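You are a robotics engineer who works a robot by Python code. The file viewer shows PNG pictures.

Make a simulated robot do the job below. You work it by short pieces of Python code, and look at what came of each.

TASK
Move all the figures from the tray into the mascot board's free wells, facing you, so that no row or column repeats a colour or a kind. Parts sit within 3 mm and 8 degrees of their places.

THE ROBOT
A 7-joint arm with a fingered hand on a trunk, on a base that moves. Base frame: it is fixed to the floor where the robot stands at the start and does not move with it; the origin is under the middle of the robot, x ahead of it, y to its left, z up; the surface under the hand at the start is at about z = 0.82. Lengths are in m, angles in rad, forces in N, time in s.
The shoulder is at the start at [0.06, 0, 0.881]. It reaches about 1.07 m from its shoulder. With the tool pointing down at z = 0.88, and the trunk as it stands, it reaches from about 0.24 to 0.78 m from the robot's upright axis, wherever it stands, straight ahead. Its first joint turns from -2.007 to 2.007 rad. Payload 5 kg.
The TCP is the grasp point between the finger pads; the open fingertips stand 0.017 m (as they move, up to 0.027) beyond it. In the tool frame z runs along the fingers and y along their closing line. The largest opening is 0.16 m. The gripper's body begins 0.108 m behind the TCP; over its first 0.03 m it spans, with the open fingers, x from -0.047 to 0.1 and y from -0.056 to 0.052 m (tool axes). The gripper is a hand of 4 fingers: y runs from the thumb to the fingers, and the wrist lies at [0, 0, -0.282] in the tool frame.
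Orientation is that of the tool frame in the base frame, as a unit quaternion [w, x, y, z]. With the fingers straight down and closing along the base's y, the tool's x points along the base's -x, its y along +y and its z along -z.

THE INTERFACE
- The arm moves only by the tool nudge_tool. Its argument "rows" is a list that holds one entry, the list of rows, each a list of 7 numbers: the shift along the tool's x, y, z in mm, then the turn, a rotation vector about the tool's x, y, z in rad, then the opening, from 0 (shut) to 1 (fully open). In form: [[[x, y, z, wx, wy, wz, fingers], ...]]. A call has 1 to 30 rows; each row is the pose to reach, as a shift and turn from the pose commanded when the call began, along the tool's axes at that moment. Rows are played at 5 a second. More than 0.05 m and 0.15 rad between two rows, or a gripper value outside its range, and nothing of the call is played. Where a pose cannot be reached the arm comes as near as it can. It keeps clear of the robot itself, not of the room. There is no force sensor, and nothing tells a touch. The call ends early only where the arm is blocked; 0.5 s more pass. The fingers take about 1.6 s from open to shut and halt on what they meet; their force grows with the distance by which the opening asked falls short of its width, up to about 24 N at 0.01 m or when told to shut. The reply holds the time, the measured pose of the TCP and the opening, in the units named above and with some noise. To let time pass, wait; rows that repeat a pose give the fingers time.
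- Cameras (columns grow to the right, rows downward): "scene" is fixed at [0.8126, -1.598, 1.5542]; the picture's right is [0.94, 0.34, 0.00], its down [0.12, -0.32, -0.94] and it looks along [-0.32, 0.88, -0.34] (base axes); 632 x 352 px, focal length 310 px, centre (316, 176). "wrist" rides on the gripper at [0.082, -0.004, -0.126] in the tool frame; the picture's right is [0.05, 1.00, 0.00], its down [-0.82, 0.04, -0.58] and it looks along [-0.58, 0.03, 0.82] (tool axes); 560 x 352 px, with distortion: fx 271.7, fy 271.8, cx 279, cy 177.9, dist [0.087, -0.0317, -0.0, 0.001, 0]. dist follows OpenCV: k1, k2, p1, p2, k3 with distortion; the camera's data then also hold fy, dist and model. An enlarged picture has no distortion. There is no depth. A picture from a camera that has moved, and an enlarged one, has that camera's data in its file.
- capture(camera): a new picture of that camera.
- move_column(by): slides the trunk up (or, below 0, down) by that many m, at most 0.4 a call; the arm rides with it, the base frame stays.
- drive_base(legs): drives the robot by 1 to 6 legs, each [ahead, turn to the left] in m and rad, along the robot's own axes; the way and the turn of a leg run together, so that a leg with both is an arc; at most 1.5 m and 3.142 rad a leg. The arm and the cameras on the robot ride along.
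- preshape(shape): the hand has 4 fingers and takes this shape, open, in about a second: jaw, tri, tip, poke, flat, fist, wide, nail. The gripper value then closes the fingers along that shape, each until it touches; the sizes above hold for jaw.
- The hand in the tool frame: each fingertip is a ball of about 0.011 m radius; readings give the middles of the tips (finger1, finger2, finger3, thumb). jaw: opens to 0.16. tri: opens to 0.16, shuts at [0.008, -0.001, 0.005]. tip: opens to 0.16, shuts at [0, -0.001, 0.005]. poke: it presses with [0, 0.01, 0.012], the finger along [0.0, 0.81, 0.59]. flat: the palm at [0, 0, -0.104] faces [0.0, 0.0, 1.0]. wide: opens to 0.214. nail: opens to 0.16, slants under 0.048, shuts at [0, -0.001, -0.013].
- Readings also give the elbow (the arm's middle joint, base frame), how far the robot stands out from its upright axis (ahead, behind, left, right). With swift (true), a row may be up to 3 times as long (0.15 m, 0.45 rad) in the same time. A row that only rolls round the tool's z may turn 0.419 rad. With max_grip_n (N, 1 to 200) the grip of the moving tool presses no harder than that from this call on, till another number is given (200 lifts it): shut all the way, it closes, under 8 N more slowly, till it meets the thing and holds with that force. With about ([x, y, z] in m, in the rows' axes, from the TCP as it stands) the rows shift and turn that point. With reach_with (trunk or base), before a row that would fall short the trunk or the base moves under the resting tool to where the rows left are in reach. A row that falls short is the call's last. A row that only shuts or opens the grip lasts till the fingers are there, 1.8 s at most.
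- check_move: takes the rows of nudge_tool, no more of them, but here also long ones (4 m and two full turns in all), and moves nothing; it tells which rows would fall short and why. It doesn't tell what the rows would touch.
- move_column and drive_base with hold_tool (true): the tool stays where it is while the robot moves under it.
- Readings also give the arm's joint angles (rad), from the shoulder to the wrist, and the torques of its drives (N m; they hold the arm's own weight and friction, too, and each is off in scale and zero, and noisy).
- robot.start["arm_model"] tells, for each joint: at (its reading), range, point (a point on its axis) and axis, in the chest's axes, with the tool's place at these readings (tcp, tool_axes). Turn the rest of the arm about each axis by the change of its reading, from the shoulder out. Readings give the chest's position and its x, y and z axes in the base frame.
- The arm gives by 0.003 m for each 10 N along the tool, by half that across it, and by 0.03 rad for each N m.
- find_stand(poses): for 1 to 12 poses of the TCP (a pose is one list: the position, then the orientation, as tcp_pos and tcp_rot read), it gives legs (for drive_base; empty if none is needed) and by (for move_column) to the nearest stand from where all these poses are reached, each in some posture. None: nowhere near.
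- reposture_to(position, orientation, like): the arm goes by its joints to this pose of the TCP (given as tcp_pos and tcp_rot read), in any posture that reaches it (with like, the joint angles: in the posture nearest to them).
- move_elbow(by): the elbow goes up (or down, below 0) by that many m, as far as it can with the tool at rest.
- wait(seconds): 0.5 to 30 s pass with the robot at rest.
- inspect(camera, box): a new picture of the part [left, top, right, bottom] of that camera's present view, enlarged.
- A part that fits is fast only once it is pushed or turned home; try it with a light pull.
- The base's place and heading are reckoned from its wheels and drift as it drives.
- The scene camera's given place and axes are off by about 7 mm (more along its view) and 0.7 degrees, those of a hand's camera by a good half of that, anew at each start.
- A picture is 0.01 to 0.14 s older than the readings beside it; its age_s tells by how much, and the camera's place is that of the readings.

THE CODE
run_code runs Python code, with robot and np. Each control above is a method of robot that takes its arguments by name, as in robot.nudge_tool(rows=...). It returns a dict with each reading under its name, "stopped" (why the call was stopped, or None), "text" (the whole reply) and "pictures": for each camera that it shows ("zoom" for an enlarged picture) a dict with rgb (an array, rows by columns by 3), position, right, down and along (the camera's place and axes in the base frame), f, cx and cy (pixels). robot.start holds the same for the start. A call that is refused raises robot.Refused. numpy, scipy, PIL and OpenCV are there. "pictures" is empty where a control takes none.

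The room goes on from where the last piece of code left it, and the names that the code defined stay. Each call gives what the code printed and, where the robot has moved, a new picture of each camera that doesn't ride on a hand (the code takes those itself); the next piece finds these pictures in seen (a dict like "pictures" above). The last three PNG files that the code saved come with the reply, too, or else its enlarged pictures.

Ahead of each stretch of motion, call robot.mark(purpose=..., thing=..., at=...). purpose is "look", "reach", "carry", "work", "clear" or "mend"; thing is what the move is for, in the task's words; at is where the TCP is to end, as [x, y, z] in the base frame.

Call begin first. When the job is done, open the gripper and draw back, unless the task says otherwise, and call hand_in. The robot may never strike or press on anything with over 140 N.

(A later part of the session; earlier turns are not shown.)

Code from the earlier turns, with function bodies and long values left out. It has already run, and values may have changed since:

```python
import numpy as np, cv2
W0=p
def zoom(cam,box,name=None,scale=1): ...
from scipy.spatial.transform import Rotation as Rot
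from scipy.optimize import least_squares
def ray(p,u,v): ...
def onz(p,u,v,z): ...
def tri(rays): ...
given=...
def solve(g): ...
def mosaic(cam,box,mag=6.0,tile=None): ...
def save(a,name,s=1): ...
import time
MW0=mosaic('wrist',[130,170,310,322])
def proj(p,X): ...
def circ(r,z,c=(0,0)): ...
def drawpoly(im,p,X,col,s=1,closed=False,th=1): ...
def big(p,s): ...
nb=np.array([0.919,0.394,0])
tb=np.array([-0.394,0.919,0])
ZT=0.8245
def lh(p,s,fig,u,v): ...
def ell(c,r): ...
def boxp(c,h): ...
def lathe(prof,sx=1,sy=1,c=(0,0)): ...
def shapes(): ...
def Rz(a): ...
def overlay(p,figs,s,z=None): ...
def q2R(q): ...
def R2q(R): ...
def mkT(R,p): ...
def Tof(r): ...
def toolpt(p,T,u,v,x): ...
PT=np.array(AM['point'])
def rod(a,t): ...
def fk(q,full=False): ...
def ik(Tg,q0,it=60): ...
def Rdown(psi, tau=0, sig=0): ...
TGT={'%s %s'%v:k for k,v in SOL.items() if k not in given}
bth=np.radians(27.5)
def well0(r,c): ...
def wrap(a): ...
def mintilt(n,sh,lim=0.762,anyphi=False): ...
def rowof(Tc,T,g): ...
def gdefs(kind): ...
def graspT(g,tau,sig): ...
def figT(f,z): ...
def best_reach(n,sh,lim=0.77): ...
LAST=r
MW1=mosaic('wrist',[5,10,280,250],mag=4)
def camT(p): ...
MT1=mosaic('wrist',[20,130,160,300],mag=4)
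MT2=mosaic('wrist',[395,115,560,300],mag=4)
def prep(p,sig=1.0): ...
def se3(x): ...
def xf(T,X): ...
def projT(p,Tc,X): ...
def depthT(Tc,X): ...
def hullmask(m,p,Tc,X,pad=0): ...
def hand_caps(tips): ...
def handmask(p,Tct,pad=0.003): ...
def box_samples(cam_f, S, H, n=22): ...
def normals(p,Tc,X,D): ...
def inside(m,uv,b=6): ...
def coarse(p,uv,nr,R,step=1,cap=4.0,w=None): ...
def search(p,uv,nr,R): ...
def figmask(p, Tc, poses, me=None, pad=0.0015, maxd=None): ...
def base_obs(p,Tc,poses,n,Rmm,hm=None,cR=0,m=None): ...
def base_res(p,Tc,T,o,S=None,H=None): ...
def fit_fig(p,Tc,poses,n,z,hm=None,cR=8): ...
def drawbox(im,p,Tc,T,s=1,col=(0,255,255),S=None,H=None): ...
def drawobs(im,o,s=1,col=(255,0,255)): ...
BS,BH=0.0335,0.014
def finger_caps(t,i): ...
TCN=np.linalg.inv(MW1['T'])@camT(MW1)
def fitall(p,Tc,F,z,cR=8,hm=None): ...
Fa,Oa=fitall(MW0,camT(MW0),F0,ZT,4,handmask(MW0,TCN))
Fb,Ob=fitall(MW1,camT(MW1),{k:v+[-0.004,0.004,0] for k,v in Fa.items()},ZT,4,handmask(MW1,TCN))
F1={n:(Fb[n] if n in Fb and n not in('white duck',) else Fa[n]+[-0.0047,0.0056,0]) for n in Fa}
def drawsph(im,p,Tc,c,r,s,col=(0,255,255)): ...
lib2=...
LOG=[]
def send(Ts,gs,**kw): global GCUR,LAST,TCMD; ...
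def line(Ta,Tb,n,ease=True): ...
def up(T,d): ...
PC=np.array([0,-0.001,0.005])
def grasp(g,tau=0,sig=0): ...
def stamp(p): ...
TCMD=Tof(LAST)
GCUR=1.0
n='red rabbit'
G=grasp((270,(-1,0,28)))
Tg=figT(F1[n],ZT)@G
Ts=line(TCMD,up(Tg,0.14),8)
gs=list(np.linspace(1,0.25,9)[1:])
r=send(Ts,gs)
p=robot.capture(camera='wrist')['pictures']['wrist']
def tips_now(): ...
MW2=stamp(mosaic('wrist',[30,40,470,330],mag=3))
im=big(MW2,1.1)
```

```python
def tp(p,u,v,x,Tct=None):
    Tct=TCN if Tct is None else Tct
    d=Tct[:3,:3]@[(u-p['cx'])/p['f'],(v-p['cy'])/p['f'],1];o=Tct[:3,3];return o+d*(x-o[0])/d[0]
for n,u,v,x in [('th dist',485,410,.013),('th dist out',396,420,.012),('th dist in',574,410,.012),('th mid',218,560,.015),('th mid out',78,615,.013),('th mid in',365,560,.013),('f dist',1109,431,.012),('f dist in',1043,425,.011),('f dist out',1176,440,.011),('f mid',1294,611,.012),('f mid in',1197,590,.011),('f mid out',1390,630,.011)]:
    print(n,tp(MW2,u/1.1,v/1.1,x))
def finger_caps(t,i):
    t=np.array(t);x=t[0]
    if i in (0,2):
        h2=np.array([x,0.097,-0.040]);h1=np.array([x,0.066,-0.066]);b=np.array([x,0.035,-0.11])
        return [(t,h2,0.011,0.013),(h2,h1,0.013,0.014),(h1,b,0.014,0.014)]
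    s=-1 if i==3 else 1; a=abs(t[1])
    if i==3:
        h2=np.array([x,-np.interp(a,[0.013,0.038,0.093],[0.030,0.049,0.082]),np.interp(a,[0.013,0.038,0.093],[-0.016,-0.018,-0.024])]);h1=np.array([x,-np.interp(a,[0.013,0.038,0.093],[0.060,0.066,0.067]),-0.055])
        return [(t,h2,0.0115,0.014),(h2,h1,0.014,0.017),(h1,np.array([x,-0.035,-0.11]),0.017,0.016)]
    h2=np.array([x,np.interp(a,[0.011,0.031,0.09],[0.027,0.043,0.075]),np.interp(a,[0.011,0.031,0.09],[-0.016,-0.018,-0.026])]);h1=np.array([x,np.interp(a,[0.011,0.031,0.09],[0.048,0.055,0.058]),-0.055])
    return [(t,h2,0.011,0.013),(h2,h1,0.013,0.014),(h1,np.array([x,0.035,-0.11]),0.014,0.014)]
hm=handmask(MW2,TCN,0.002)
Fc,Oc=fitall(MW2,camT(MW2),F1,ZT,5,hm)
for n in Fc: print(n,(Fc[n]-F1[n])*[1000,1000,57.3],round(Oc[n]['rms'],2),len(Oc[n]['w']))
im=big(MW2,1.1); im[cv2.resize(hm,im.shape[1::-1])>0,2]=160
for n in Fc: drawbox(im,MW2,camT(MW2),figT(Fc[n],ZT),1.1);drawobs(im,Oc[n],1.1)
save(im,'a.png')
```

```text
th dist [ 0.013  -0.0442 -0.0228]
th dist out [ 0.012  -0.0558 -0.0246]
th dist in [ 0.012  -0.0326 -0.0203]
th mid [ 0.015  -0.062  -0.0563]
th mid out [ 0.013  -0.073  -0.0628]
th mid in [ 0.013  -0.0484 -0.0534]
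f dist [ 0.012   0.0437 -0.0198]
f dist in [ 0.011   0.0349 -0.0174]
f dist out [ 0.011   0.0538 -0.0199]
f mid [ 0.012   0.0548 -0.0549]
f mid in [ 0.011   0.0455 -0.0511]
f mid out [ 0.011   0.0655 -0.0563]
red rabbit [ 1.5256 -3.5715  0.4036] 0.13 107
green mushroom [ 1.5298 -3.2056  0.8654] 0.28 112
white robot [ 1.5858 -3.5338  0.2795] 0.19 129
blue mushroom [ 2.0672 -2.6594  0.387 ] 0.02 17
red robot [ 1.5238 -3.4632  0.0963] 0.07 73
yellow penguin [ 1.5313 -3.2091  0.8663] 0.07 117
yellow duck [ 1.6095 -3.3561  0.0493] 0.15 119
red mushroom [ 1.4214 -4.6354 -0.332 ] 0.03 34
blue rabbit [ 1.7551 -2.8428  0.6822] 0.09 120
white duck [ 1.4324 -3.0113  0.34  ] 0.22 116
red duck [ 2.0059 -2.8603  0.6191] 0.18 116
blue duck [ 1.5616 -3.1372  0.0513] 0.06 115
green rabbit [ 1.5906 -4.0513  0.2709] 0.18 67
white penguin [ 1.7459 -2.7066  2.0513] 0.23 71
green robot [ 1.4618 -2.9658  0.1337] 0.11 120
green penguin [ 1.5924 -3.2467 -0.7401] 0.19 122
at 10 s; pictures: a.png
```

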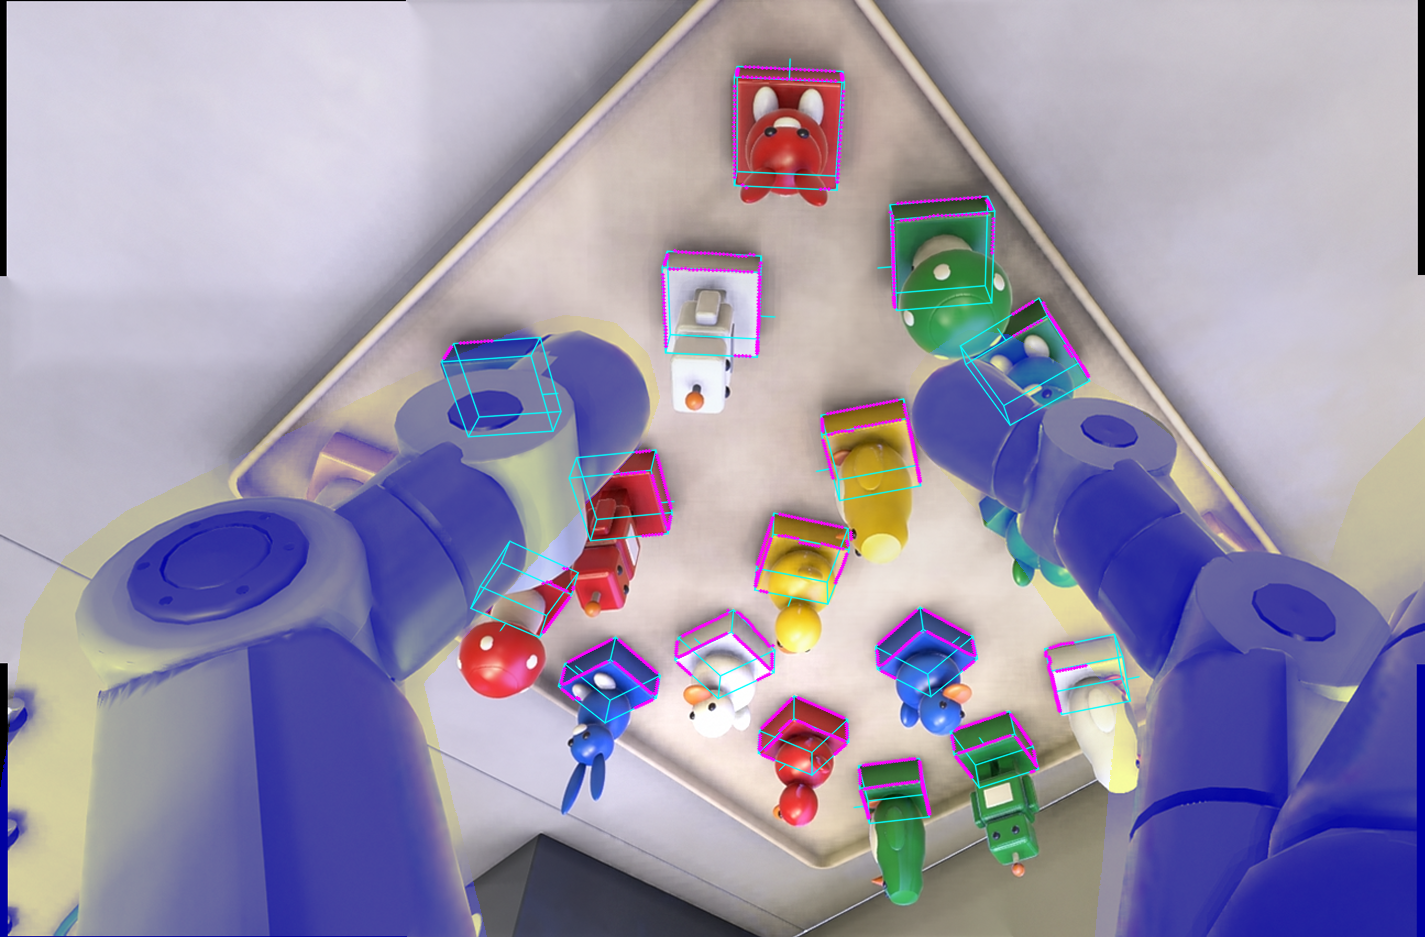

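```python
lib3=r'''
def collect(p,Tc,F,z,hm=None,R=0.8,extra={}):
    poses={k:figT(v,z) for k,v in F.items()};poses.update(extra);out=[]
    for n in F:
        o=base_obs(p,Tc,poses,n,R,hm)
        if o is not None and len(o['w'])>=30:
            if n.startswith('white'): o['w']=o['w']*0.4
            out.append(o)
    return out
'''
exec(lib3)
def regs(p,Tc,F,z,hm):
    # refit each figure alone, keep its edge points
    Fx,Ox=fitall(p,Tc,F,z,4,hm)
    out=[]
    for n,o in Ox.items():
        if len(o['w'])>=50 and o['rms']<0.3:
            if n.startswith('white'): o['w']=o['w']*0.4
            out.append(o)
    return out
MW0['obs']=[o for o in Oa.values() if len(o['w'])>50]; MW1['obs']=[o for o in Ob.values() if len(o['w'])>50]; MW2['obs']=[o for o in Oc.values() if len(o['w'])>50]
def ba(views,F,odo=(0,)):
    names=list(F);N=len(names);V=len(views)
    x0=np.r_[np.concatenate([F[n] for n in names]),ZT,BS,BH,np.zeros(6),np.zeros(6*V),np.zeros(3)]
    def cams(x):
        D=se3(x[3*N+3:3*N+9]);out=[]
        for i,p in enumerate(views):
            Tt=camT(p)@np.linalg.inv(TCN)@se3(x[3*N+9+6*i:3*N+15+6*i])
            if i in odo: Tt=figT(x[-3:],0)@Tt
            out.append(Tt@TCN@D)
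        return out
    def res(x):
        z,S,H=x[3*N:3*N+3];out=[]
        for p,Tc in zip(views,cams(x)):
            for o in p['obs']:
                j=names.index(o['n']);r=base_res(p,Tc,figT(x[3*j:3*j+3],z),o,S,H)/0.5
                out.append(np.sign(r)*np.sqrt(2*0.16*(np.sqrt(1+r*r/0.16)-1)))
        out.append(x[3*N+3:3*N+9]/np.array([.0025]*3+[.0045]*3))
        out.append((x[3*N+9:-3].reshape(-1,6)/np.array([.0006]*3+[.002]*3)).ravel())
        out.append(x[-3:]/[.01,.01,.01]);out.append((x[:3*N]-x0[:3*N])/0.1)
        return np.concatenate(out)
    s=least_squares(res,x0,x_scale=1e-3,max_nfev=15);x=s.x
    cov=np.linalg.inv(s.jac.T@s.jac);sd=np.sqrt(np.diag(cov))
    print('z S H',x[3*N:3*N+3]*1000,sd[3*N:3*N+3]*1000);print('delta',x[3*N+3:3*N+9]*1000,sd[3*N+3:3*N+9]*1000)
    print('views',x[3*N+9:-3].reshape(-1,6)*1000,'odo',x[-3:]*1000)
    return {n:x[3*j:3*j+3] for j,n in enumerate(names)},x[3*N:3*N+3],TCN@se3(x[3*N+3:3*N+9]),cams(x)
t0=time.time()
F2,zsh,TCC,cams_=ba([MW0,MW1,MW2],F1);print(time.time()-t0);print(TCC)
for p,Tc in zip([MW0,MW1,MW2],cams_): p['Tc']=Tc
print(F2['red rabbit'])
for X in [(0,-0.001,0.005),(0,0,0.04)]:
    print('shift of a point at',X,(xf(TCC@np.linalg.inv(TCN),X)-X)*1000)
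```

```text
z S H [821.6197  33.3612  14.4997] [3.2515 0.1756 0.0928]
delta [-1.5455 -2.7538 -1.9466 -0.5052 -0.9661 -0.4167] [1.5388 1.9164 2.2249 1.5499 2.7837 3.5956]
views [[ 0.0213  0.0115  0.5862 -0.4512 -0.4483  0.0595]
 [-0.1078 -0.4037 -0.7675  0.726   0.0834 -0.8365]
 [ 0.274   0.2975  0.1804 -0.2203 -0.0053  0.7376]] odo [-5.1502  3.0491  0.9483]
9.788687229156494
[[ 0.0516 -0.8164 -0.5751  0.0853]
 [ 0.9987  0.0423  0.0296 -0.0057]
 [ 0.0001 -0.5759  0.8175 -0.1265]
 [ 0.      0.      0.      1.    ]]
[0.8666 0.0267 2.7099]
shift of a point at (0, -0.001, 0.005) [ 3.2137 -1.8677 -0.0486]
shift of a point at (0, 0, 0.04) [ 3.194  -1.9028 -0.0476]
at 10 s; pictures: none, as the robot has not moved
```

```python
ZT=0.8225;BS,BH=0.0334,0.0144
F2={n:f.copy() for n,f in F2.items()}
for n,u,v,x in [('th dist',485,410,.013),('th mid',218,560,.015),('f dist',1109,431,.012),('f mid',1294,611,.012)]: print(n,tp(MW2,u/1.1,v/1.1,x,TCC))
for n,u,v,x in [('idle dist',1112,288,.042),('idle mid',1108,378,.042)]:
    xy=cv2.undistortPoints(np.array([[[u/2,v/2]]],float),np.array([[271.7,0,279],[0,271.8,177.9],[0,0,1]]),W0['dist'])[0,0]
    print(n,tp(dict(cx=0,cy=0,f=1),xy[0],xy[1],x,TCC))
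def finger_caps(t,i):
    t=np.array(t);x=t[0]
    if i in (0,2):
        h2=np.array([x,0.102,-0.036]);h1=np.array([x,0.072,-0.062]);b=np.array([x,0.04,-0.11])
        return [(t,h2,0.011,0.012),(h2,h1,0.012,0.013),(h1,b,0.013,0.013)]
    a=abs(t[1])
    if i==3:
        h2=np.array([x,-np.interp(a,[0.013,0.038,0.093],[0.028,0.048,0.087]),np.interp(a,[0.013,0.038,0.093],[-0.016,-0.019,-0.021])]);h1=np.array([x,-np.interp(a,[0.013,0.038,0.093],[0.060,0.066,0.069]),-0.053])
        return [(t,h2,0.0115,0.0135),(h2,h1,0.0135,0.016),(h1,np.array([x,-0.035,-0.11]),0.016,0.016)]
    h2=np.array([x,np.interp(a,[0.011,0.031,0.09],[0.027,0.044,0.076]),np.interp(a,[0.011,0.031,0.09],[-0.013,-0.016,-0.022])]);h1=np.array([x,np.interp(a,[0.011,0.031,0.09],[0.049,0.056,0.059]),-0.052])
    return [(t,h2,0.011,0.012),(h2,h1,0.012,0.013),(h1,np.array([x,0.035,-0.11]),0.013,0.013)]
def tips_for(w): return np.array([[0.03,0.1252,-0.0154],[0,w/2+0.011,0.006],[-0.03,0.1252,-0.0154],[0,-w/2-0.013,0.004]])
def hand_balls(w,body=True):
    C=[];R=[]
    for a,b,ra,rb in hand_caps(tips_for(w)):
        for k in np.linspace(0,1,6): C.append(a+(b-a)*k);R.append(ra+(rb-ra)*k)
    if body: C+=[[0.088,-0.004,-0.132],[0,0,-0.155],[-0.06,0,-0.135],[0,0,-0.22],[0,0,-0.28]];R+=[0.026,0.058,0.022,0.045,0.05]
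    return np.array(C),np.array(R)
def shapes():
    base=boxp((0,0,7.2),(16.7,16.7,7.2))
    def ear(s): return ell((0,0,0),(2.8,3.4,13))@Rot.from_rotvec([-s*0.25,0,0]).as_matrix().T+[0,s*6.5,65]
    return {'mushroom':[base,lathe([(14,11),(20,11),(39,9)]),lathe([(39,14),(42,16.7),(48,16),(54,12),(59,4)])],
    'rabbit':[base,ell((-1,0,27),(12,12,12.5)),ell((2,0,46),(9,9,9)),ear(1),ear(-1),ell((9,5.5,16.5),(6,3.5,2.5)),ell((9,-5.5,16.5),(6,3.5,2.5)),ell((-14,0,20),(3.5,3.5,3.5)),ell((10,0,44),(3,4,3))],
    'duck':[base,ell((-1,0,24.5),(16,12.5,11)),ell((7,0,43),(9.5,9.5,9.5)),ell((18,0,41),(6,5,2)),ell((-16,0,33),(5,3,5))],
    'penguin':[base,lathe([(14,9),(20,12.5),(28,14),(38,13),(48,10.5),(56,9.5),(64,6)]),ell((0,14,34),(5,2.5,12)),ell((0,-14,34),(5,2.5,12)),ell((12,0,53),(4.5,2,2)),ell((11,5,15.5),(5,3,1.5)),ell((11,-5,15.5),(5,3,1.5))],
    'robot':[base,boxp((0,0,20),(4,8,6)),boxp((0,0,38),(7.5,11.5,11)),boxp((0,0,57),(7.5,9.5,6.5)),boxp((0,14,38),(3.5,2.5,8)),boxp((0,-14,38),(3.5,2.5,8)),ell((0,0,73),(2.6,2.6,2.6))]}
SH=shapes()
from scipy.spatial import cKDTree
KD={k:cKDTree(np.concatenate(v)/1000) for k,v in SH.items()}
def clear(C,R,Tf,kind):
    d,_=KD[kind].query(xf(np.linalg.inv(Tf),C)); return (d-R).min()
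def overlay2(p,Tc,poses,s,im=None):
    im=big(p,s) if im is None else im
    for n,T in poses.items():
        if depthT(Tc,T[:3,3])[0]<0.05: continue
        for part in SH[n.split()[1]]:
            uv=projT(p,Tc,xf(T,part/1000))*s+0.5*(s-1); h=cv2.convexHull(np.round(uv*16).astype(np.int32)); cv2.polylines(im,[h],True,(0,255,255),1,cv2.LINE_AA,4)
    return im
im=overlay2(MW2,MW2['Tc'],{n:figT(f,zsh[0]) for n,f in F2.items()},2); save(im[50:1700,700:2200],'a.png')
im=overlay2(MW0,MW0['Tc'],{n:figT(f,zsh[0]) for n,f in F2.items()},1.5); save(im,'b.png')
```

```text
th dist [ 0.013  -0.0479 -0.018 ]
th mid [ 0.015  -0.0667 -0.053 ]
f dist [ 0.012   0.0441 -0.0149]
f mid [ 0.012   0.0557 -0.0516]
idle dist [ 0.042   0.0941 -0.037 ]
idle mid [ 0.042   0.0711 -0.0647]
at 10 s; pictures: a.png, b.png
```

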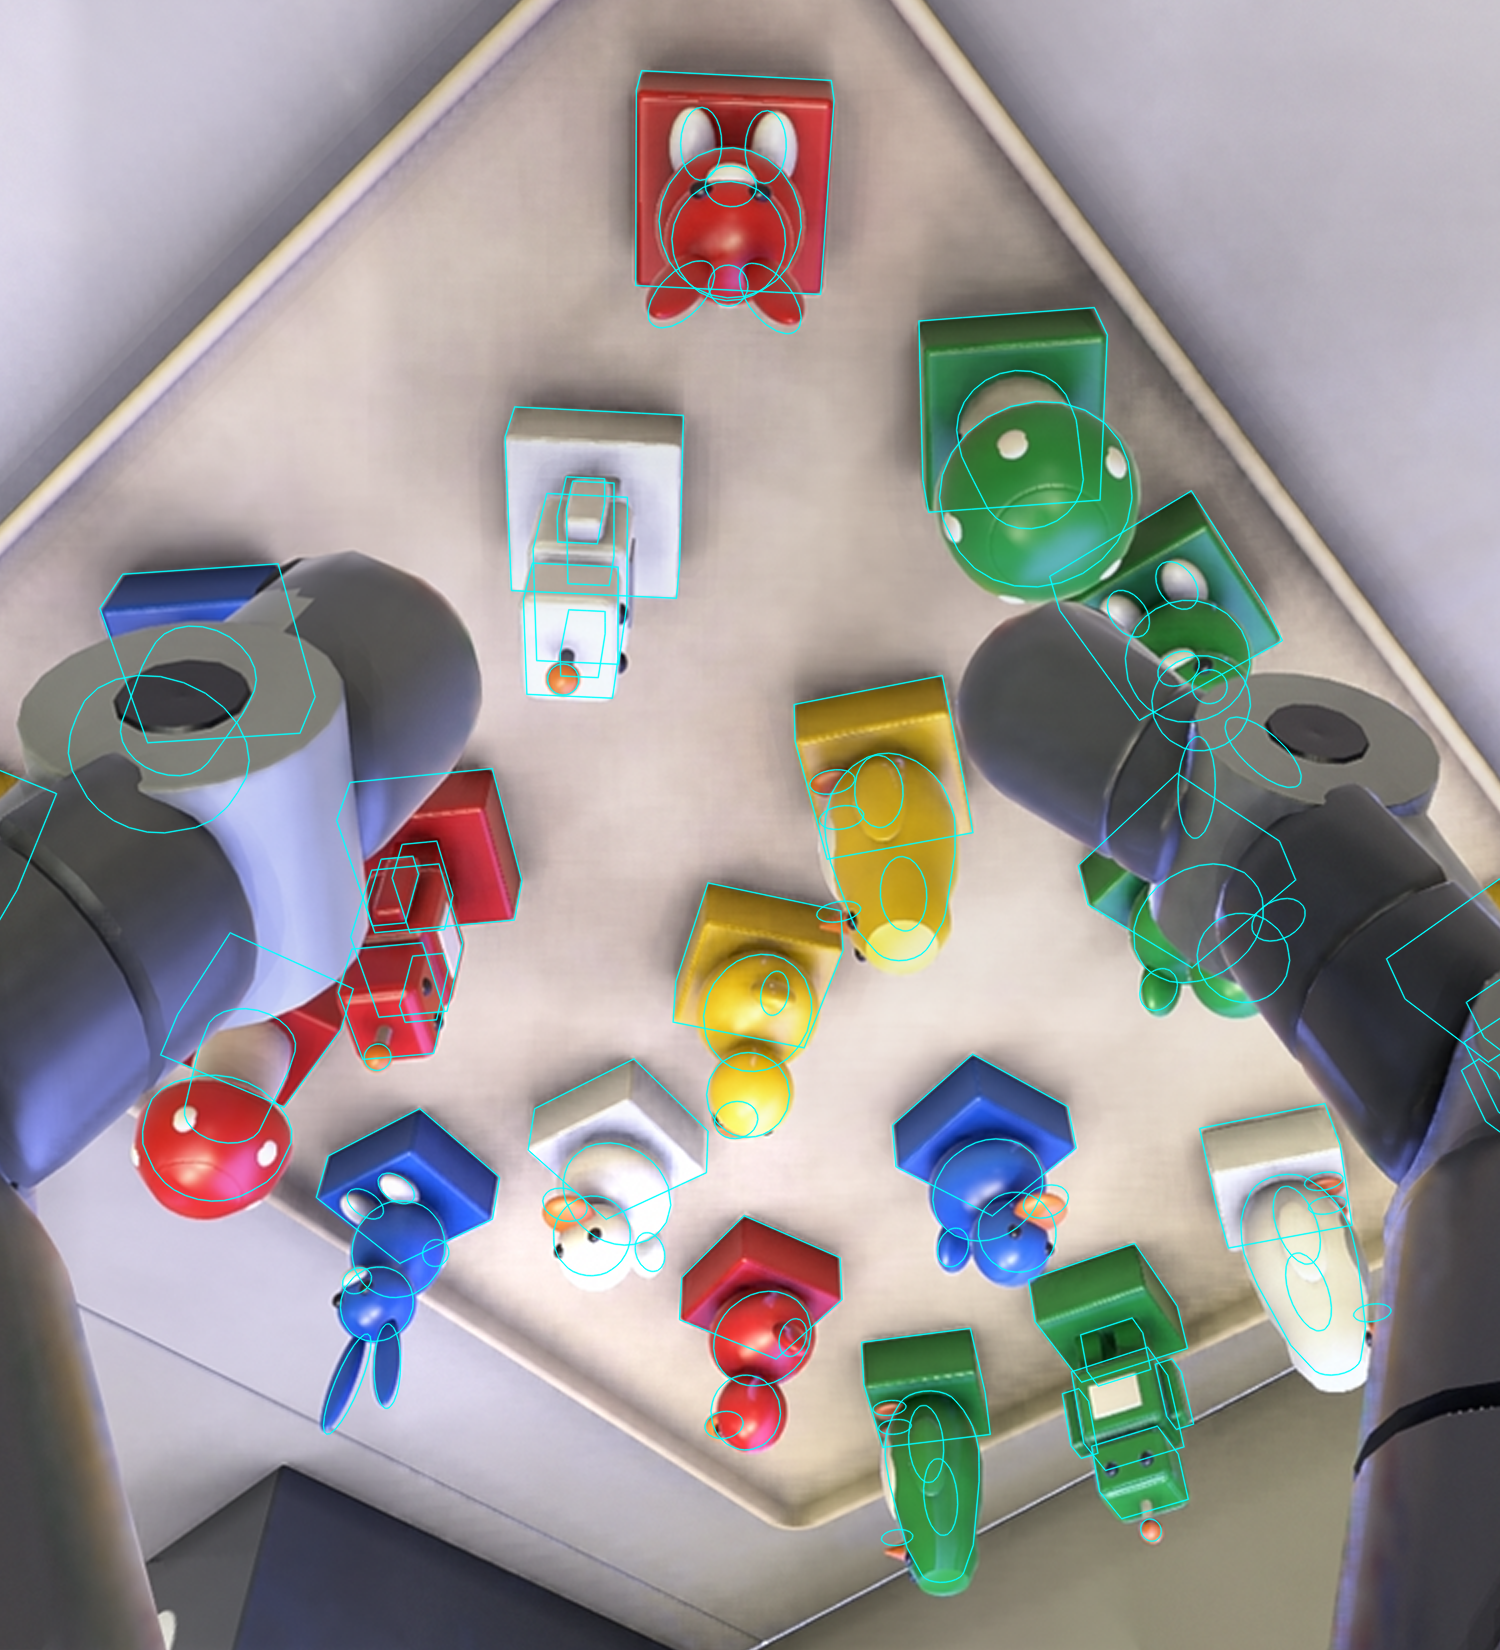

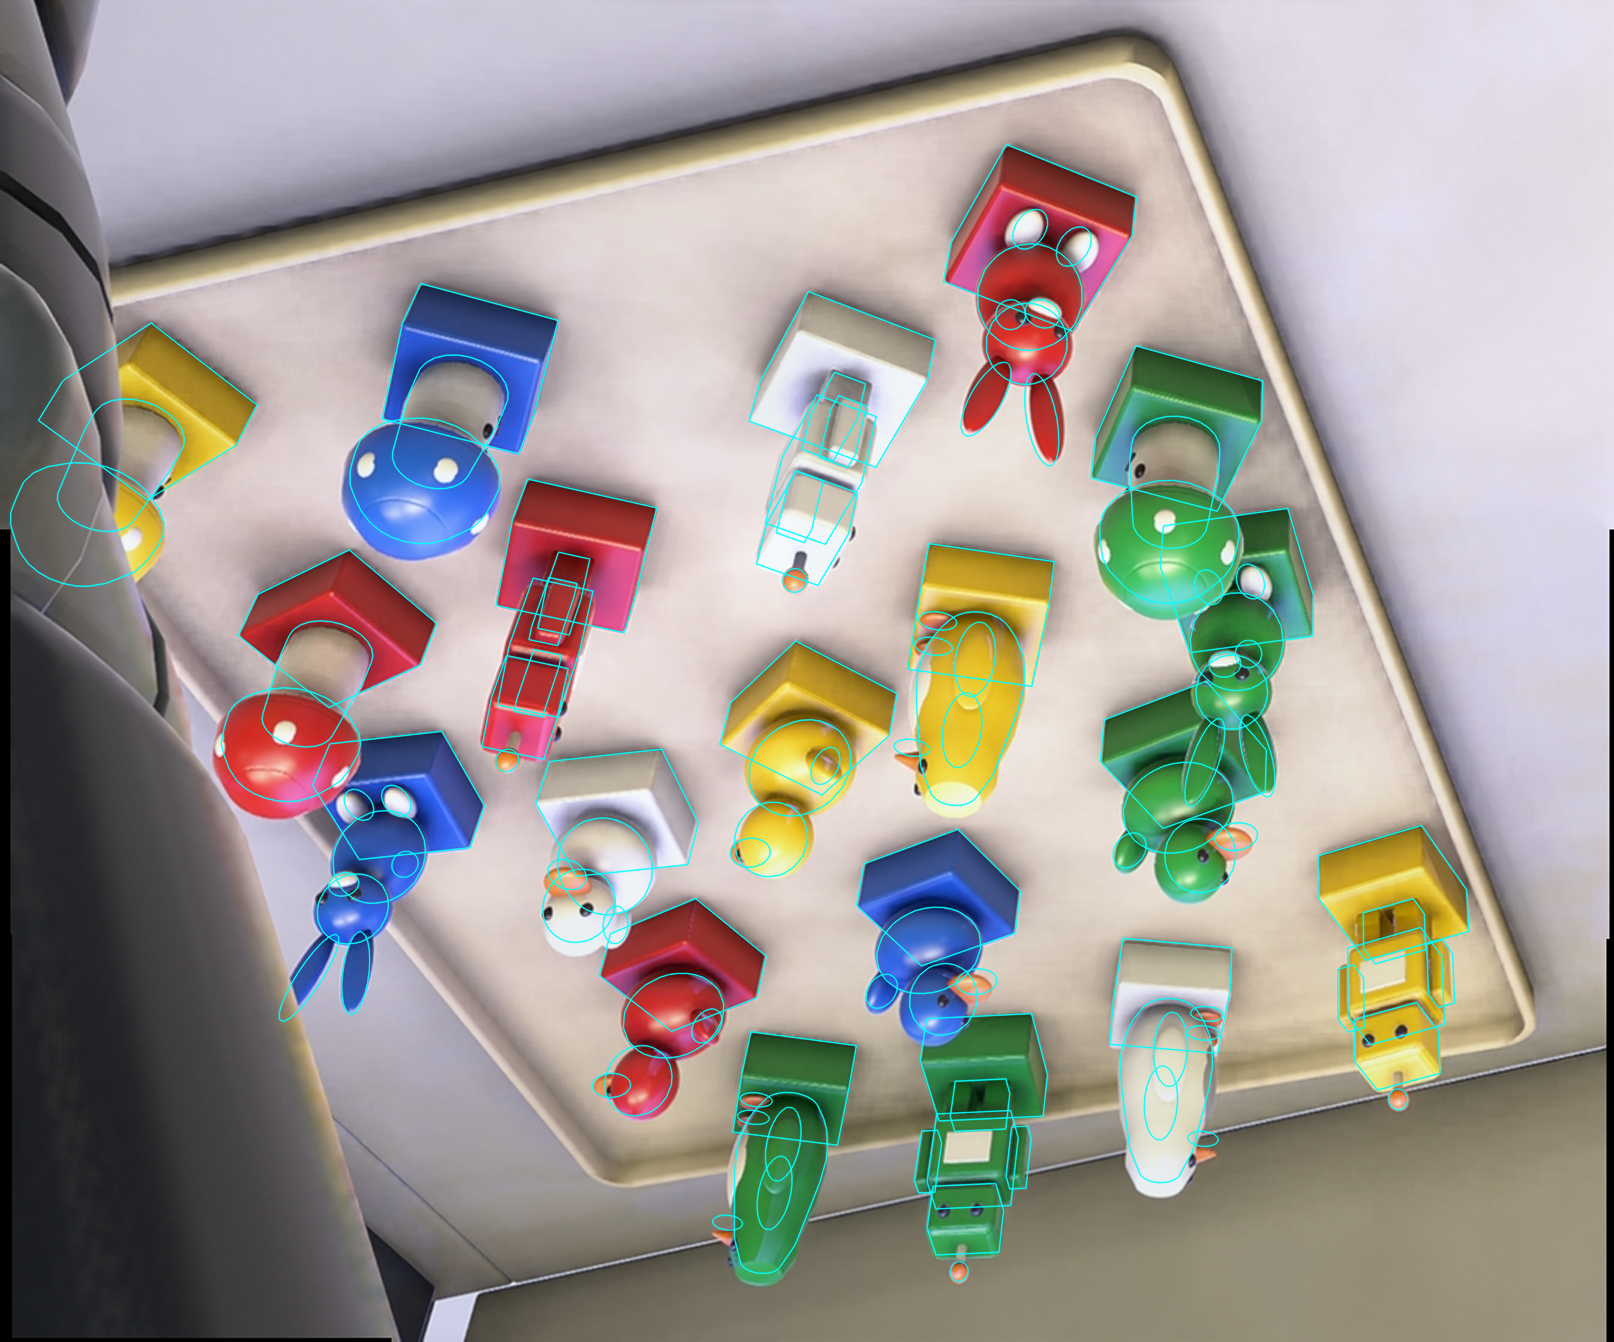

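```python
def shapes():
    base=boxp((0,0,7.2),(16.7,16.7,7.2))
    def ear(s): return ell((0,0,0),(2.8,3.4,13))@Rot.from_rotvec([-s*0.25,0,0]).as_matrix().T+[0,s*6.5,65]
    return {'mushroom':[base,lathe([(14,10.5),(20,10.5),(41,9)]),lathe([(41,14),(44,16.6),(48,16.6),(54,14),(59,10),(63,3)])],
    'rabbit':[base,ell((-1,0,27),(12.3,12.3,12.5)),ell((2,0,46),(9.4,9.4,9.4)),ear(1),ear(-1),ell((9,6,16.5),(6,3.5,2.5)),ell((9,-6,16.5),(6,3.5,2.5)),ell((-14,0,20),(3.5,3.5,3.5)),ell((10,0,44),(3,4,3))],
    'duck':[base,ell((-1,0,25),(16,12.5,11)),ell((6.5,0,44.3),(9.6,9.6,9.6)),ell((18,0,42.5),(6,5,2)),ell((-16,0,34),(5,3,5))],
    'penguin':[base,lathe([(14,9),(20,12.5),(28,14),(38,13.2),(48,11),(57,10),(63,8.5),(67,6)]),ell((0,14,35),(5,2.5,12)),ell((0,-14,35),(5,2.5,12)),ell((12,0,56.5),(4.5,2,2)),ell((11,5,15.5),(5,3,1.5)),ell((11,-5,15.5),(5,3,1.5))],
    'robot':[base,boxp((0,0,20),(4,8,6)),boxp((0,0,38),(7.5,11.5,11)),boxp((0,0,57.5),(7.5,9.5,6.5)),boxp((0,14,38),(3.5,2.5,8)),boxp((0,-14,38),(3.5,2.5,8)),ell((0,0,73),(2.6,2.6,2.6))]}
SH=shapes();KD={k:cKDTree(np.concatenate(v)/1000) for k,v in SH.items()}
def gdefs(kind):
    # azimuth of tool +y in the figure frame, pinch centre mm, half width mm, pre-opening mm, cost
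    sym=lambda L:[c for c in L]+[c+180 for c in L]
    if kind=='mushroom': return [(c,(0,0,45),16.7,44,0) for c in range(0,360,15)]
    if kind=='rabbit': return [(c,(2,0,46),9.4,36,abs(c%180-90)*0.05) for c in sym(range(45,136,15))]
    if kind=='duck': return [(c,(6.5,0,44.5),9.6,32,abs(c%180-90)*0.15) for c in sym(range(60,121,15))]
    if kind=='robot': return [(c,(0,0,58),9.5,31,0) for c in (90,270)]+[(c,(0,0,57),7.5,28,2) for c in (0,180)]
    if kind=='penguin': return [(c,(0,0,53),10.4,33,abs(c%180-90)*0.08) for c in sym(range(45,136,15))]+[(c,(0,0,34),14,44,4) for c in (0,180)]
ZB=0.829
BOARD=np.r_[well0(0,0)+[-0.005,0.003],bth];PITCH=0.0687
def wellT(r,c,B=None,z=None,P=None):
    B=BOARD if B is None else B;P=P or PITCH
    return mkT(Rz(B[2]+np.pi),np.r_[B[:2]+(Rz(B[2])@[P*r,-P*c,0])[:2],ZB if z is None else z])
CHEST=mkT(np.array(LAST['chest axes']).T,LAST['chest position']);SHO=xf(CHEST,PT[1])
GIVEN={'%s %s'%v:wellT(*k) for k,v in given.items()}
names=list(F2)
def envclear(C,R):
    n=C@nb;t=C@tb
    d=(1.18-n-R).min()
    db=np.sqrt(np.maximum(t+0.73,0)**2+np.maximum(0.98-n,0)**2+np.maximum(C[:,2]-1.14,0)**2)-R
    return min(d,db.min())
def psi_of(T): 
    y=T[:3,1];return np.arctan2(y[1],y[0])-np.pi/2
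def azi(T):
    w=xf(T,[0,0,-0.282])-SHO;return np.arctan2(w[1],w[0])
def psirel(T): return (psi_of(T)-azi(T)-np.radians(70))%(2*np.pi)-2*np.pi+np.radians(70)
def options(n,lim=0.771):
    k=n.split()[1];Tp=figT(F2[n],ZT);Tw=wellT(*TGT[n]);out=[]
    for g in gdefs(k):
        C,R=hand_balls(g[3]/1000);Cs=np.concatenate([C[:36]]*1)
        for tau in list(range(-30,35,5)):
            for sig in (-10,0,10):
                G=grasp(g,tau,sig);A=Tp@G;B=Tw@G
                dA,dB=[np.linalg.norm(xf(T,[0,0,-0.282])-SHO) for T in (A,B)]
                if max(dA,dB)>lim: continue
                pa,pb=np.degrees(psirel(A)),np.degrees(psirel(B))
                if max(pa,pb)>45 or min(pa,pb)<-255: continue
                rot=abs(pb+np.degrees(azi(B))-pa-np.degrees(azi(A)))
                if rot>200: continue
                cost=g[4]+abs(tau)*0.35+abs(sig)*0.6+max(0,rot-180)*0.2
                if cost>26: continue
                Cf=xf(G,C);Cf=np.concatenate([Cf+[0,0,d] for d in (0,0.008,0.016,0.03)]);Rf=np.tile(R,4)
                own=clear(Cf,Rf,np.eye(4),k)
                if own<0.002: continue
                Ca,Cb=xf(Tp,Cf),xf(Tw,Cf)
                low=Ca[:,2]-Rf<0.905
                env=min(envclear(Ca,Rf),envclear(Cb,Rf),(Ca[:,2]-Rf).min()-0.832)
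                ca=np.array([clear(Ca[low],Rf[low],figT(F2[m],ZT),m.split()[1]) if m!=n and np.linalg.norm(F2[m][:2]-F2[n][:2])<0.19 else 1 for m in names])
                cb=np.array([clear(Cb[low],Rf[low],wellT(*TGT[m]),m.split()[1]) if m!=n and np.linalg.norm(np.subtract(TGT[m],TGT[n]))<2.8 else 1 for m in names])
                fx=min([env]+[clear(Cb[low],Rf[low],T,m.split()[1]) for m,T in GIVEN.items() if np.linalg.norm(T[:3,3]-Tw[:3,3])<0.19])
                if fx<0.003: continue
                out.append(dict(g=g,tau=tau,sig=sig,cost=cost,ca=ca,cb=cb,fx=fx,own=own,pa=pa,pb=pb,dA=dA,dB=dB))
    return out
t0=time.time();OPT={n:options(n) for n in names};print(time.time()-t0)
for n in names:
    o=OPT[n];print(n,len(o),min([x['cost'] for x in o],default=None),max([min(x['fx'],x['ca'].min(),x['cb'].min()) for x in o],default=None))
```

```text
54.45075821876526
red rabbit 256 0.0 0.018367933212598254
green mushroom 497 0.0 0.01618937176868524
white robot 28 1.75 0.019399764464889443
blue mushroom 201 0.0 0.01937743559873617
red robot 59 0.0 0.0174850441242108
yellow penguin 267 0.0 0.021753109793516252
yellow duck 131 0.0 0.01473798226906327
red mushroom 155 0.0 0.014360747343200435
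blue rabbit 180 1.75 0.018361582143737155
white duck 163 0.0 0.007083692383489814
red duck 0 None None
blue duck 111 3.5 0.012795160072114018
green duck 10 10.5 0.00966805503989332
green rabbit 335 0.0 0.01658982254626549
yellow robot 20 1.75 0.024608252994197097
white penguin 26 9.25 0.008112763390861442
green robot 7 8.75 0.009846633541920623
green penguin 1 20.1 -0.009599537955720886
yellow mushroom 172 1.75 0.016427100712779343
at 10 s; pictures: none, as the robot has not moved
```

```python
print(SHO,SHO@nb,SHO@tb)
def options2(n,gl,taus,sigs,lim=0.775,maxcost=40):
    k=n.split()[1];Tp=figT(F2[n],ZT);Tw=wellT(*TGT[n]);out=[]
    for g in gl:
        C,R=hand_balls(g[3]/1000)
        for tau in taus:
            for sig in sigs:
                G=grasp(g,tau,sig);A=Tp@G;B=Tw@G
                dA,dB=[np.linalg.norm(xf(T,[0,0,-0.282])-SHO) for T in (A,B)]
                if max(dA,dB)>lim: continue
                pa,pb=np.degrees(psirel(A)),np.degrees(psirel(B))
                if max(pa,pb)>45 or min(pa,pb)<-255: continue
                rot=abs(pb+np.degrees(azi(B))-pa-np.degrees(azi(A)))
                if rot>200: continue
                cost=g[4]+abs(tau)*0.35+abs(sig)*0.6+max(0,rot-180)*0.2+max(0,max(dA,dB)-0.768)*500
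                if cost>maxcost: continue
                Cf=xf(G,C);Cf=np.concatenate([Cf+[0,0,d] for d in (0,0.008,0.016,0.03)]);Rf=np.tile(R,4)
                own=clear(Cf,Rf,np.eye(4),k)
                Ca,Cb=xf(Tp,Cf),xf(Tw,Cf);low=Ca[:,2]-Rf<0.905
                env=min(envclear(Ca,Rf),envclear(Cb,Rf),(Ca[:,2]-Rf).min()-0.832)
                ca=np.array([clear(Ca[low],Rf[low],figT(F2[m],ZT),m.split()[1]) if m!=n and np.linalg.norm(F2[m][:2]-F2[n][:2])<0.19 else 1 for m in names])
                cb=np.array([clear(Cb[low],Rf[low],wellT(*TGT[m]),m.split()[1]) if m!=n and np.linalg.norm(np.subtract(TGT[m],TGT[n]))<2.8 else 1 for m in names])
                fx=min([env]+[clear(Cb[low],Rf[low],T,m.split()[1]) for m,T in GIVEN.items() if np.linalg.norm(T[:3,3]-Tw[:3,3])<0.19])
                out.append(dict(g=g,tau=tau,sig=sig,cost=cost,ca=ca,cb=cb,fx=fx,own=own,pa=pa,pb=pb,dA=dA,dB=dB))
    return sorted(out,key=lambda o:o['cost'])
def show(o,thr=0.008): print(o['g'],o['tau'],o['sig'],'cost %.1f own %.1f fx %.1f psi %d %d reach %.3f %.3f'%(o['cost'],o['own']*1e3,o['fx']*1e3,o['pa'],o['pb'],o['dA'],o['dB']),'tray',{m:round(c*1e3) for m,c in zip(names,o['ca']) if c<thr},'board',{m:round(c*1e3) for m,c in zip(names,o['cb']) if c<thr})
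gl=[(c,(6.5,0,44.5),9.6,34,abs(c%180-90)*0.15) for c in list(range(55,126,5))+list(range(235,306,5))]
o=options2('red duck',gl,range(-26,27,2),range(-20,21,2))
for x in o[:14]: show(x)
print()
gl=[(c,(0,0,53),10.4,35,abs(c%180-90)*0.08) for c in list(range(30,151,10))+list(range(210,331,10))]+[(c,(0,0,34),14,44,4) for c in (0,180,160,200,20,340)]
o2=options2('green penguin',gl,range(-34,35,2),range(-20,21,4))
for x in o2[:14]: show(x)
```

```text
[0.3244 0.019  1.1386] 0.30564609406 -0.11032391330999998
(90, (6.5, 0, 44.5), 9.6, 34, 0.0) 2 -20 cost 12.7 own 6.5 fx 13.6 psi -43 -210 reach 0.768 0.767 tray {'blue rabbit': 4} board {'green robot': -12}
(85, (6.5, 0, 44.5), 9.6, 34, 0.75) 2 -18 cost 13.0 own 6.8 fx 13.2 psi -49 -214 reach 0.770 0.768 tray {'blue rabbit': 8} board {'green robot': -15}
(85, (6.5, 0, 44.5), 9.6, 34, 0.75) 0 -20 cost 13.0 own 6.1 fx 14.5 psi -48 -216 reach 0.769 0.766 tray {'blue rabbit': 6} board {'green robot': -14}
(85, (6.5, 0, 44.5), 9.6, 34, 0.75) 4 -16 cost 13.2 own 7.1 fx 11.6 psi -49 -213 reach 0.771 0.771 tray {} board {'green robot': -13}
(90, (6.5, 0, 44.5), 9.6, 34, 0.0) 8 -12 cost 13.2 own 7.8 fx 7.9 psi -45 -206 reach 0.774 0.774 tray {} board {'green robot': -10}
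(90, (6.5, 0, 44.5), 9.6, 34, 0.0) 4 -18 cost 13.5 own 6.8 fx 12.2 psi -43 -209 reach 0.767 0.771 tray {'blue rabbit': 6} board {'green robot': -13}
(90, (6.5, 0, 44.5), 9.6, 34, 0.0) 6 -14 cost 13.6 own 7.4 fx 9.7 psi -44 -207 reach 0.774 0.770 tray {} board {'green robot': -11}
(95, (6.5, 0, 44.5), 9.6, 34, 0.75) 6 -16 cost 13.7 own 7.2 fx 11.0 psi -38 -203 reach 0.771 0.769 tray {'blue rabbit': 7} board {'green robot': -11}
(80, (6.5, 0, 44.5), 9.6, 34, 1.5) 0 -18 cost 13.8 own 6.4 fx 15.2 psi -54 -220 reach 0.771 0.767 tray {} board {'green robot': -13}
(90, (6.5, 0, 44.5), 9.6, 34, 0.0) 4 -16 cost 14.0 own 7.1 fx 11.0 psi -44 -208 reach 0.774 0.766 tray {'blue rabbit': 8} board {'green robot': -12}
(85, (6.5, 0, 44.5), 9.6, 34, 0.75) 6 -14 cost 14.1 own 7.4 fx 10.1 psi -50 -212 reach 0.772 0.774 tray {} board {'green robot': -11}
(95, (6.5, 0, 44.5), 9.6, 34, 0.75) 4 -20 cost 14.5 own 6.6 fx 13.4 psi -37 -205 reach 0.766 0.769 tray {'blue rabbit': 4} board {'green robot': -11}
(80, (6.5, 0, 44.5), 9.6, 34, 1.5) 2 -16 cost 14.5 own 7.0 fx 13.5 psi -55 -218 reach 0.773 0.768 tray {} board {'green robot': -11}
(90, (6.5, 0, 44.5), 9.6, 34, 0.0) 2 -18 cost 14.6 own 6.8 fx 12.4 psi -43 -210 reach 0.774 0.762 tray {'blue rabbit': 6} board {'green robot': -13}

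(180, (0, 0, 34), 14, 44, 4) 28 0 cost 13.8 own 6.9 fx -14.1 psi -5 -122 reach 0.767 0.691 tray {'white penguin': 6, 'green robot': -10} board {'white robot': 7, 'blue mushroom': 2, 'yellow duck': 0}
(180, (0, 0, 34), 14, 44, 4) 30 0 cost 14.5 own 6.9 fx -13.2 psi -6 -122 reach 0.758 0.696 tray {'white penguin': 5, 'green robot': -11} board {'white robot': 7, 'blue mushroom': 1, 'yellow duck': 0}
(200, (0, 0, 34), 14, 44, 4) 30 0 cost 14.5 own 8.3 fx 12.6 psi 17 -104 reach 0.763 0.651 tray {'white penguin': -10, 'green robot': -8} board {'yellow duck': 2, 'red duck': 0}
(180, (0, 0, 34), 14, 44, 4) 32 0 cost 15.2 own 6.9 fx -12.2 psi -6 -123 reach 0.750 0.701 tray {'white penguin': 4, 'green robot': -12} board {'white robot': 7, 'blue mushroom': 1, 'yellow duck': 0}
(160, (0, 0, 34), 14, 44, 4) 32 0 cost 15.2 own 8.6 fx -40.8 psi -29 -140 reach 0.767 0.740 tray {'red duck': 3, 'green robot': 2} board {'blue mushroom': -10}
(200, (0, 0, 34), 14, 44, 4) 32 0 cost 15.2 own 8.3 fx 12.7 psi 17 -105 reach 0.755 0.653 tray {'white penguin': -11, 'green robot': -8} board {'yellow duck': 1, 'red duck': -1}
(200, (0, 0, 34), 14, 44, 4) 28 0 cost 15.4 own 8.3 fx 12.6 psi 17 -103 reach 0.771 0.648 tray {'white penguin': -10, 'green robot': -8} board {'yellow duck': 2, 'red duck': 1}
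(180, (0, 0, 34), 14, 44, 4) 34 0 cost 15.9 own 6.9 fx -11.2 psi -6 -124 reach 0.742 0.706 tray {'white penguin': 3, 'green robot': -11} board {'white robot': 7, 'blue mushroom': 1, 'yellow duck': 1}
(160, (0, 0, 34), 14, 44, 4) 34 0 cost 15.9 own 8.6 fx -40.1 psi -30 -141 reach 0.760 0.747 tray {'red duck': 2, 'green robot': 1} board {'blue mushroom': -10, 'green robot': 4}
(200, (0, 0, 34), 14, 44, 4) 34 0 cost 15.9 own 8.3 fx 12.7 psi 18 -106 reach 0.747 0.656 tray {'white penguin': -10, 'green robot': -8} board {'yellow duck': 1, 'red duck': -2, 'white penguin': 7}
(210, (0, 0, 53), 10.4, 35, 4.8) 32 0 cost 16.0 own 5.3 fx 22.6 psi 29 -95 reach 0.765 0.626 tray {'white penguin': 4, 'green robot': 4} board {}
(180, (0, 0, 34), 14, 44, 4) 28 -4 cost 16.2 own 7.1 fx -9.7 psi -2 -121 reach 0.765 0.674 tray {'white penguin': 7, 'green robot': -8} board {'white robot': 4, 'blue mushroom': 6, 'yellow duck': -1}
(200, (0, 0, 34), 14, 44, 4) 28 4 cost 16.2 own 7.5 fx 9.6 psi 14 -105 reach 0.766 0.668 tray {'white penguin': -10, 'green robot': -10} board {'blue mushroom': 2, 'yellow duck': 3, 'red duck': -2}
(210, (0, 0, 53), 10.4, 35, 4.8) 34 0 cost 16.7 own 5.3 fx 22.6 psi 30 -96 reach 0.758 0.627 tray {'white penguin': 4, 'green robot': 4} board {}
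at 10 s; pictures: none, as the robot has not moved
```

```python
gl=[(c,(0,0,50),10.8,35,abs(c%180-90)*0.08) for c in list(range(30,151,5))+list(range(210,331,5))]
o2+=options2('green penguin',gl,range(-36,37,2),range(-12,13,4))
OPT['red duck']=[x for x in o if x['own']>0.003 and x['fx']>0.004]
OPT['green penguin']=[x for x in o2 if x['own']>0.003 and x['fx']>0.004]
OPT['white penguin']+=[x for x in options2('white penguin',gl,range(-30,31,2),(-4,0,4),0.772,25) if x['own']>0.003 and x['fx']>0.004]
gl=[(c,(6.5,0,44.5),9.6,32,abs(c%180-90)*0.15) for c in list(range(55,126,5))+list(range(235,306,5))]
OPT['green duck']+=[x for x in options2('green duck',gl,range(-30,31,2),(-12,-8,-4,0,4,8,12),0.772,25) if x['own']>0.003 and x['fx']>0.004]
def pack():
    return {n:dict(cost=np.array([o['cost'] for o in OPT[n]]),ca=np.array([o['ca'] for o in OPT[n]]),cb=np.array([o['cb'] for o in OPT[n]]),fx=np.array([o['fx'] for o in OPT[n]])) for n in names}
PK=pack();cache={}
def best(n,done):
    key=(n,done)
    if key not in cache:
        m=np.array([x in done for x in names]);P=PK[n]
        ca=np.where(m[None],1,P['ca']).min(1);cb=np.minimum(np.where(m[None],P['cb'],1).min(1),P['fx'])
        c=P['cost']+0.25*np.maximum(0,14-ca*1e3)**2+0.25*np.maximum(0,14-cb*1e3)**2
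        i=c.argmin();cache[key]=(c[i],i,ca[i],cb[i])
    return cache[key]
def total(order):
    s=0;done=frozenset()
    for n in order: s+=best(n,done)[0];done=done|{n}
    return s
rng=np.random.default_rng(0);res=[]
for rep in range(4):
    order=['red rabbit']+list(rng.permutation([n for n in names if n!='red rabbit']));order=[str(x) for x in order];cur=total(order);b=(cur,order)
    for it in range(5000):
        o_=list(order);i,j=rng.integers(1,19,2);o_.insert(j,o_.pop(i));c=total(o_)
        if c<cur+(-np.log(rng.random()))*5*(1-it/5000)**2: order,cur=o_,c
        if cur<b[0]: b=(cur,order)
    res.append(b);print(b[0])
ORDER=min(res,key=lambda x:x[0])[1];done=frozenset();PLAN={}
for n in ORDER:
    c,i,ca,cb=best(n,done);o_=OPT[n][i];PLAN[n]=o_;done=done|{n}
    print('%-16s'%n,TGT[n],o_['g'][:2],o_['tau'],o_['sig'],'clear %.0f %.0f own %.0f psi %d %d reach %.3f %.3f'%(ca*1e3,cb*1e3,o_['own']*1e3,o_['pa'],o_['pb'],o_['dA'],o_['dB']))
```

```text
85.1325567332492
85.1325567332492
85.1325567332492
85.1325567332492
red rabbit       (1, 0) (300, (2, 0, 46)) 0 0 clear 21 13 own 8 psi 4 -14 reach 0.541 0.723
white penguin    (1, 2) (180, (0, 0, 34)) -15 0 clear 14 13 own 7 psi -188 -120 reach 0.768 0.595
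yellow duck      (1, 4) (90, (6.5, 0, 44.5)) 0 0 clear 18 23 own 7 psi -32 -204 reach 0.726 0.559
blue duck        (0, 2) (90, (6.5, 0, 44.5)) -10 0 clear 17 23 own 7 psi -239 -223 reach 0.766 0.538
green rabbit     (0, 1) (300, (2, 0, 46)) 0 0 clear 18 15 own 8 psi 39 -14 reach 0.656 0.626
blue rabbit      (2, 3) (105, (2, 0, 46)) -5 0 clear 14 14 own 8 psi -138 -193 reach 0.758 0.631
yellow penguin   (0, 3) (90, (0, 0, 53)) 0 0 clear 33 19 own 4 psi -97 -214 reach 0.674 0.539
white duck       (2, 1) (270, (6.5, 0, 44.5)) 0 0 clear 26 23 own 7 psi 21 -37 reach 0.764 0.726
red duck         (3, 3) (90, (6.5, 0, 44.5)) 2 -20 clear 19 14 own 7 psi -43 -210 reach 0.768 0.767
green mushroom   (1, 3) (60, (0, 0, 45)) 0 0 clear 25 16 own 6 psi -141 -240 reach 0.604 0.596
red robot        (0, 4) (270, (0, 0, 58)) 0 0 clear 20 12 own 5 psi -95 -27 reach 0.668 0.505
green robot      (3, 2) (90, (0, 0, 58)) -25 -10 clear 15 14 own 2 psi -177 -222 reach 0.757 0.678
blue mushroom    (4, 4) (120, (0, 0, 45)) 0 0 clear 53 24 own 6 psi -244 -167 reach 0.605 0.758
yellow mushroom  (3, 1) (330, (0, 0, 45)) 5 0 clear 16 14 own 6 psi -64 26 reach 0.637 0.764
yellow robot     (2, 0) (270, (0, 0, 58)) 5 0 clear 63 22 own 5 psi 20 -42 reach 0.770 0.757
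red mushroom     (2, 2) (120, (0, 0, 45)) 0 0 clear 99 16 own 6 psi -11 -182 reach 0.712 0.692
white robot      (4, 3) (180, (0, 0, 57)) -10 0 clear 113 19 own 7 psi -202 -109 reach 0.545 0.765
green penguin    (2, 4) (210, (0, 0, 53)) 32 0 clear 1000 14 own 5 psi 29 -95 reach 0.765 0.626
green duck       (4, 0) (270, (6.5, 0, 44.5)) 30 0 clear 1000 11 own 7 psi -72 -41 reach 0.672 0.765
at 10 s; pictures: none, as the robot has not moved
```

```python
ZT=float(zsh[0])
n='red rabbit';G=grasp((300,(2,0,46)))
Tg=figT(F2[n],ZT)@G
Ts=line(TCMD,up(Tg,0.055),6)
robot.mark(purpose='reach',thing='red rabbit',at=[float(x) for x in Tg[:3,3]])
r=send(Ts,[0.23]*6); print(r['fingertips'])
MW3=stamp(mosaic('wrist',[130,20,430,300],mag=3)); MW3['tips']=tips_now(); print(MW3['tips'])
MS3=mosaic('scene',[405,172,510,231])
def toolcam(p): return camT(p)@np.linalg.inv(TCN)
Tc=toolcam(MW3)@TCC;hm=handmask(MW3,TCC,0.002)
Fc,Oc=fitall(MW3,Tc,F2,ZT,4,hm)
for n in Fc: print(n,(Fc[n]-F2[n])*[1000,1000,57.3],round(Oc[n]['rms'],2),len(Oc[n]['w']))
MW3['obs']=[o for o in Oc.values() if len(o['w'])>50]
im=big(MW3,1.3)
for n in Fc: drawbox(im,MW3,Tc,figT(Fc[n],ZT),1.3)
for t in MW3['tips']: drawsph(im,MW3,TCC,t,0.011,1.3)
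save(im,'a.png');save(MS3,'b.png',2)
```

```text
t 11.3 rows 6 err mm [-0.4  0.8 -0. ] mrad [-2.  4.  4.] w 0.0384 q [0.197, 0.534, 0.15, 1.803, -0.36, 0.953, -1.815] stop None
[[0.0301, 0.1215, -0.0128], [-0.0006, 0.0291, 0.0063], [-0.0308, 0.1223, -0.0134], [0.0002, -0.031, 0.0039]]
[[ 0.0301  0.1221 -0.0139]
 [ 0.0002  0.0293  0.0051]
 [-0.0297  0.1223 -0.0139]
 [ 0.     -0.0308  0.0031]]
red rabbit [0.5007 1.6528 0.2734] 0.06 100
green mushroom [0.0266 1.5286 0.488 ] 0.14 75
white robot [0.2675 1.98   0.288 ] 0.13 89
blue mushroom [ 0.5725  2.5721 -0.0508] 0.12 58
yellow penguin [-0.0685  2.2568  0.0653] 0.09 105
yellow duck [-0.3429  2.2328 -0.2517] 0.12 70
red duck [-1.4729  2.5908 -0.0501] 0.01 20
blue duck [-0.7564  2.477  -0.0555] 0.1 117
green duck [-0.6124  1.9659  0.1101] 0.14 91
green rabbit [-0.4384  1.5776 -0.4539] 0.11 42
yellow robot [-1.1616  1.6359 -0.1817] 0.13 122
white penguin [-1.382   1.0553  1.2067] 0.16 32
at 11 s; pictures: scene, a.png, b.png
```

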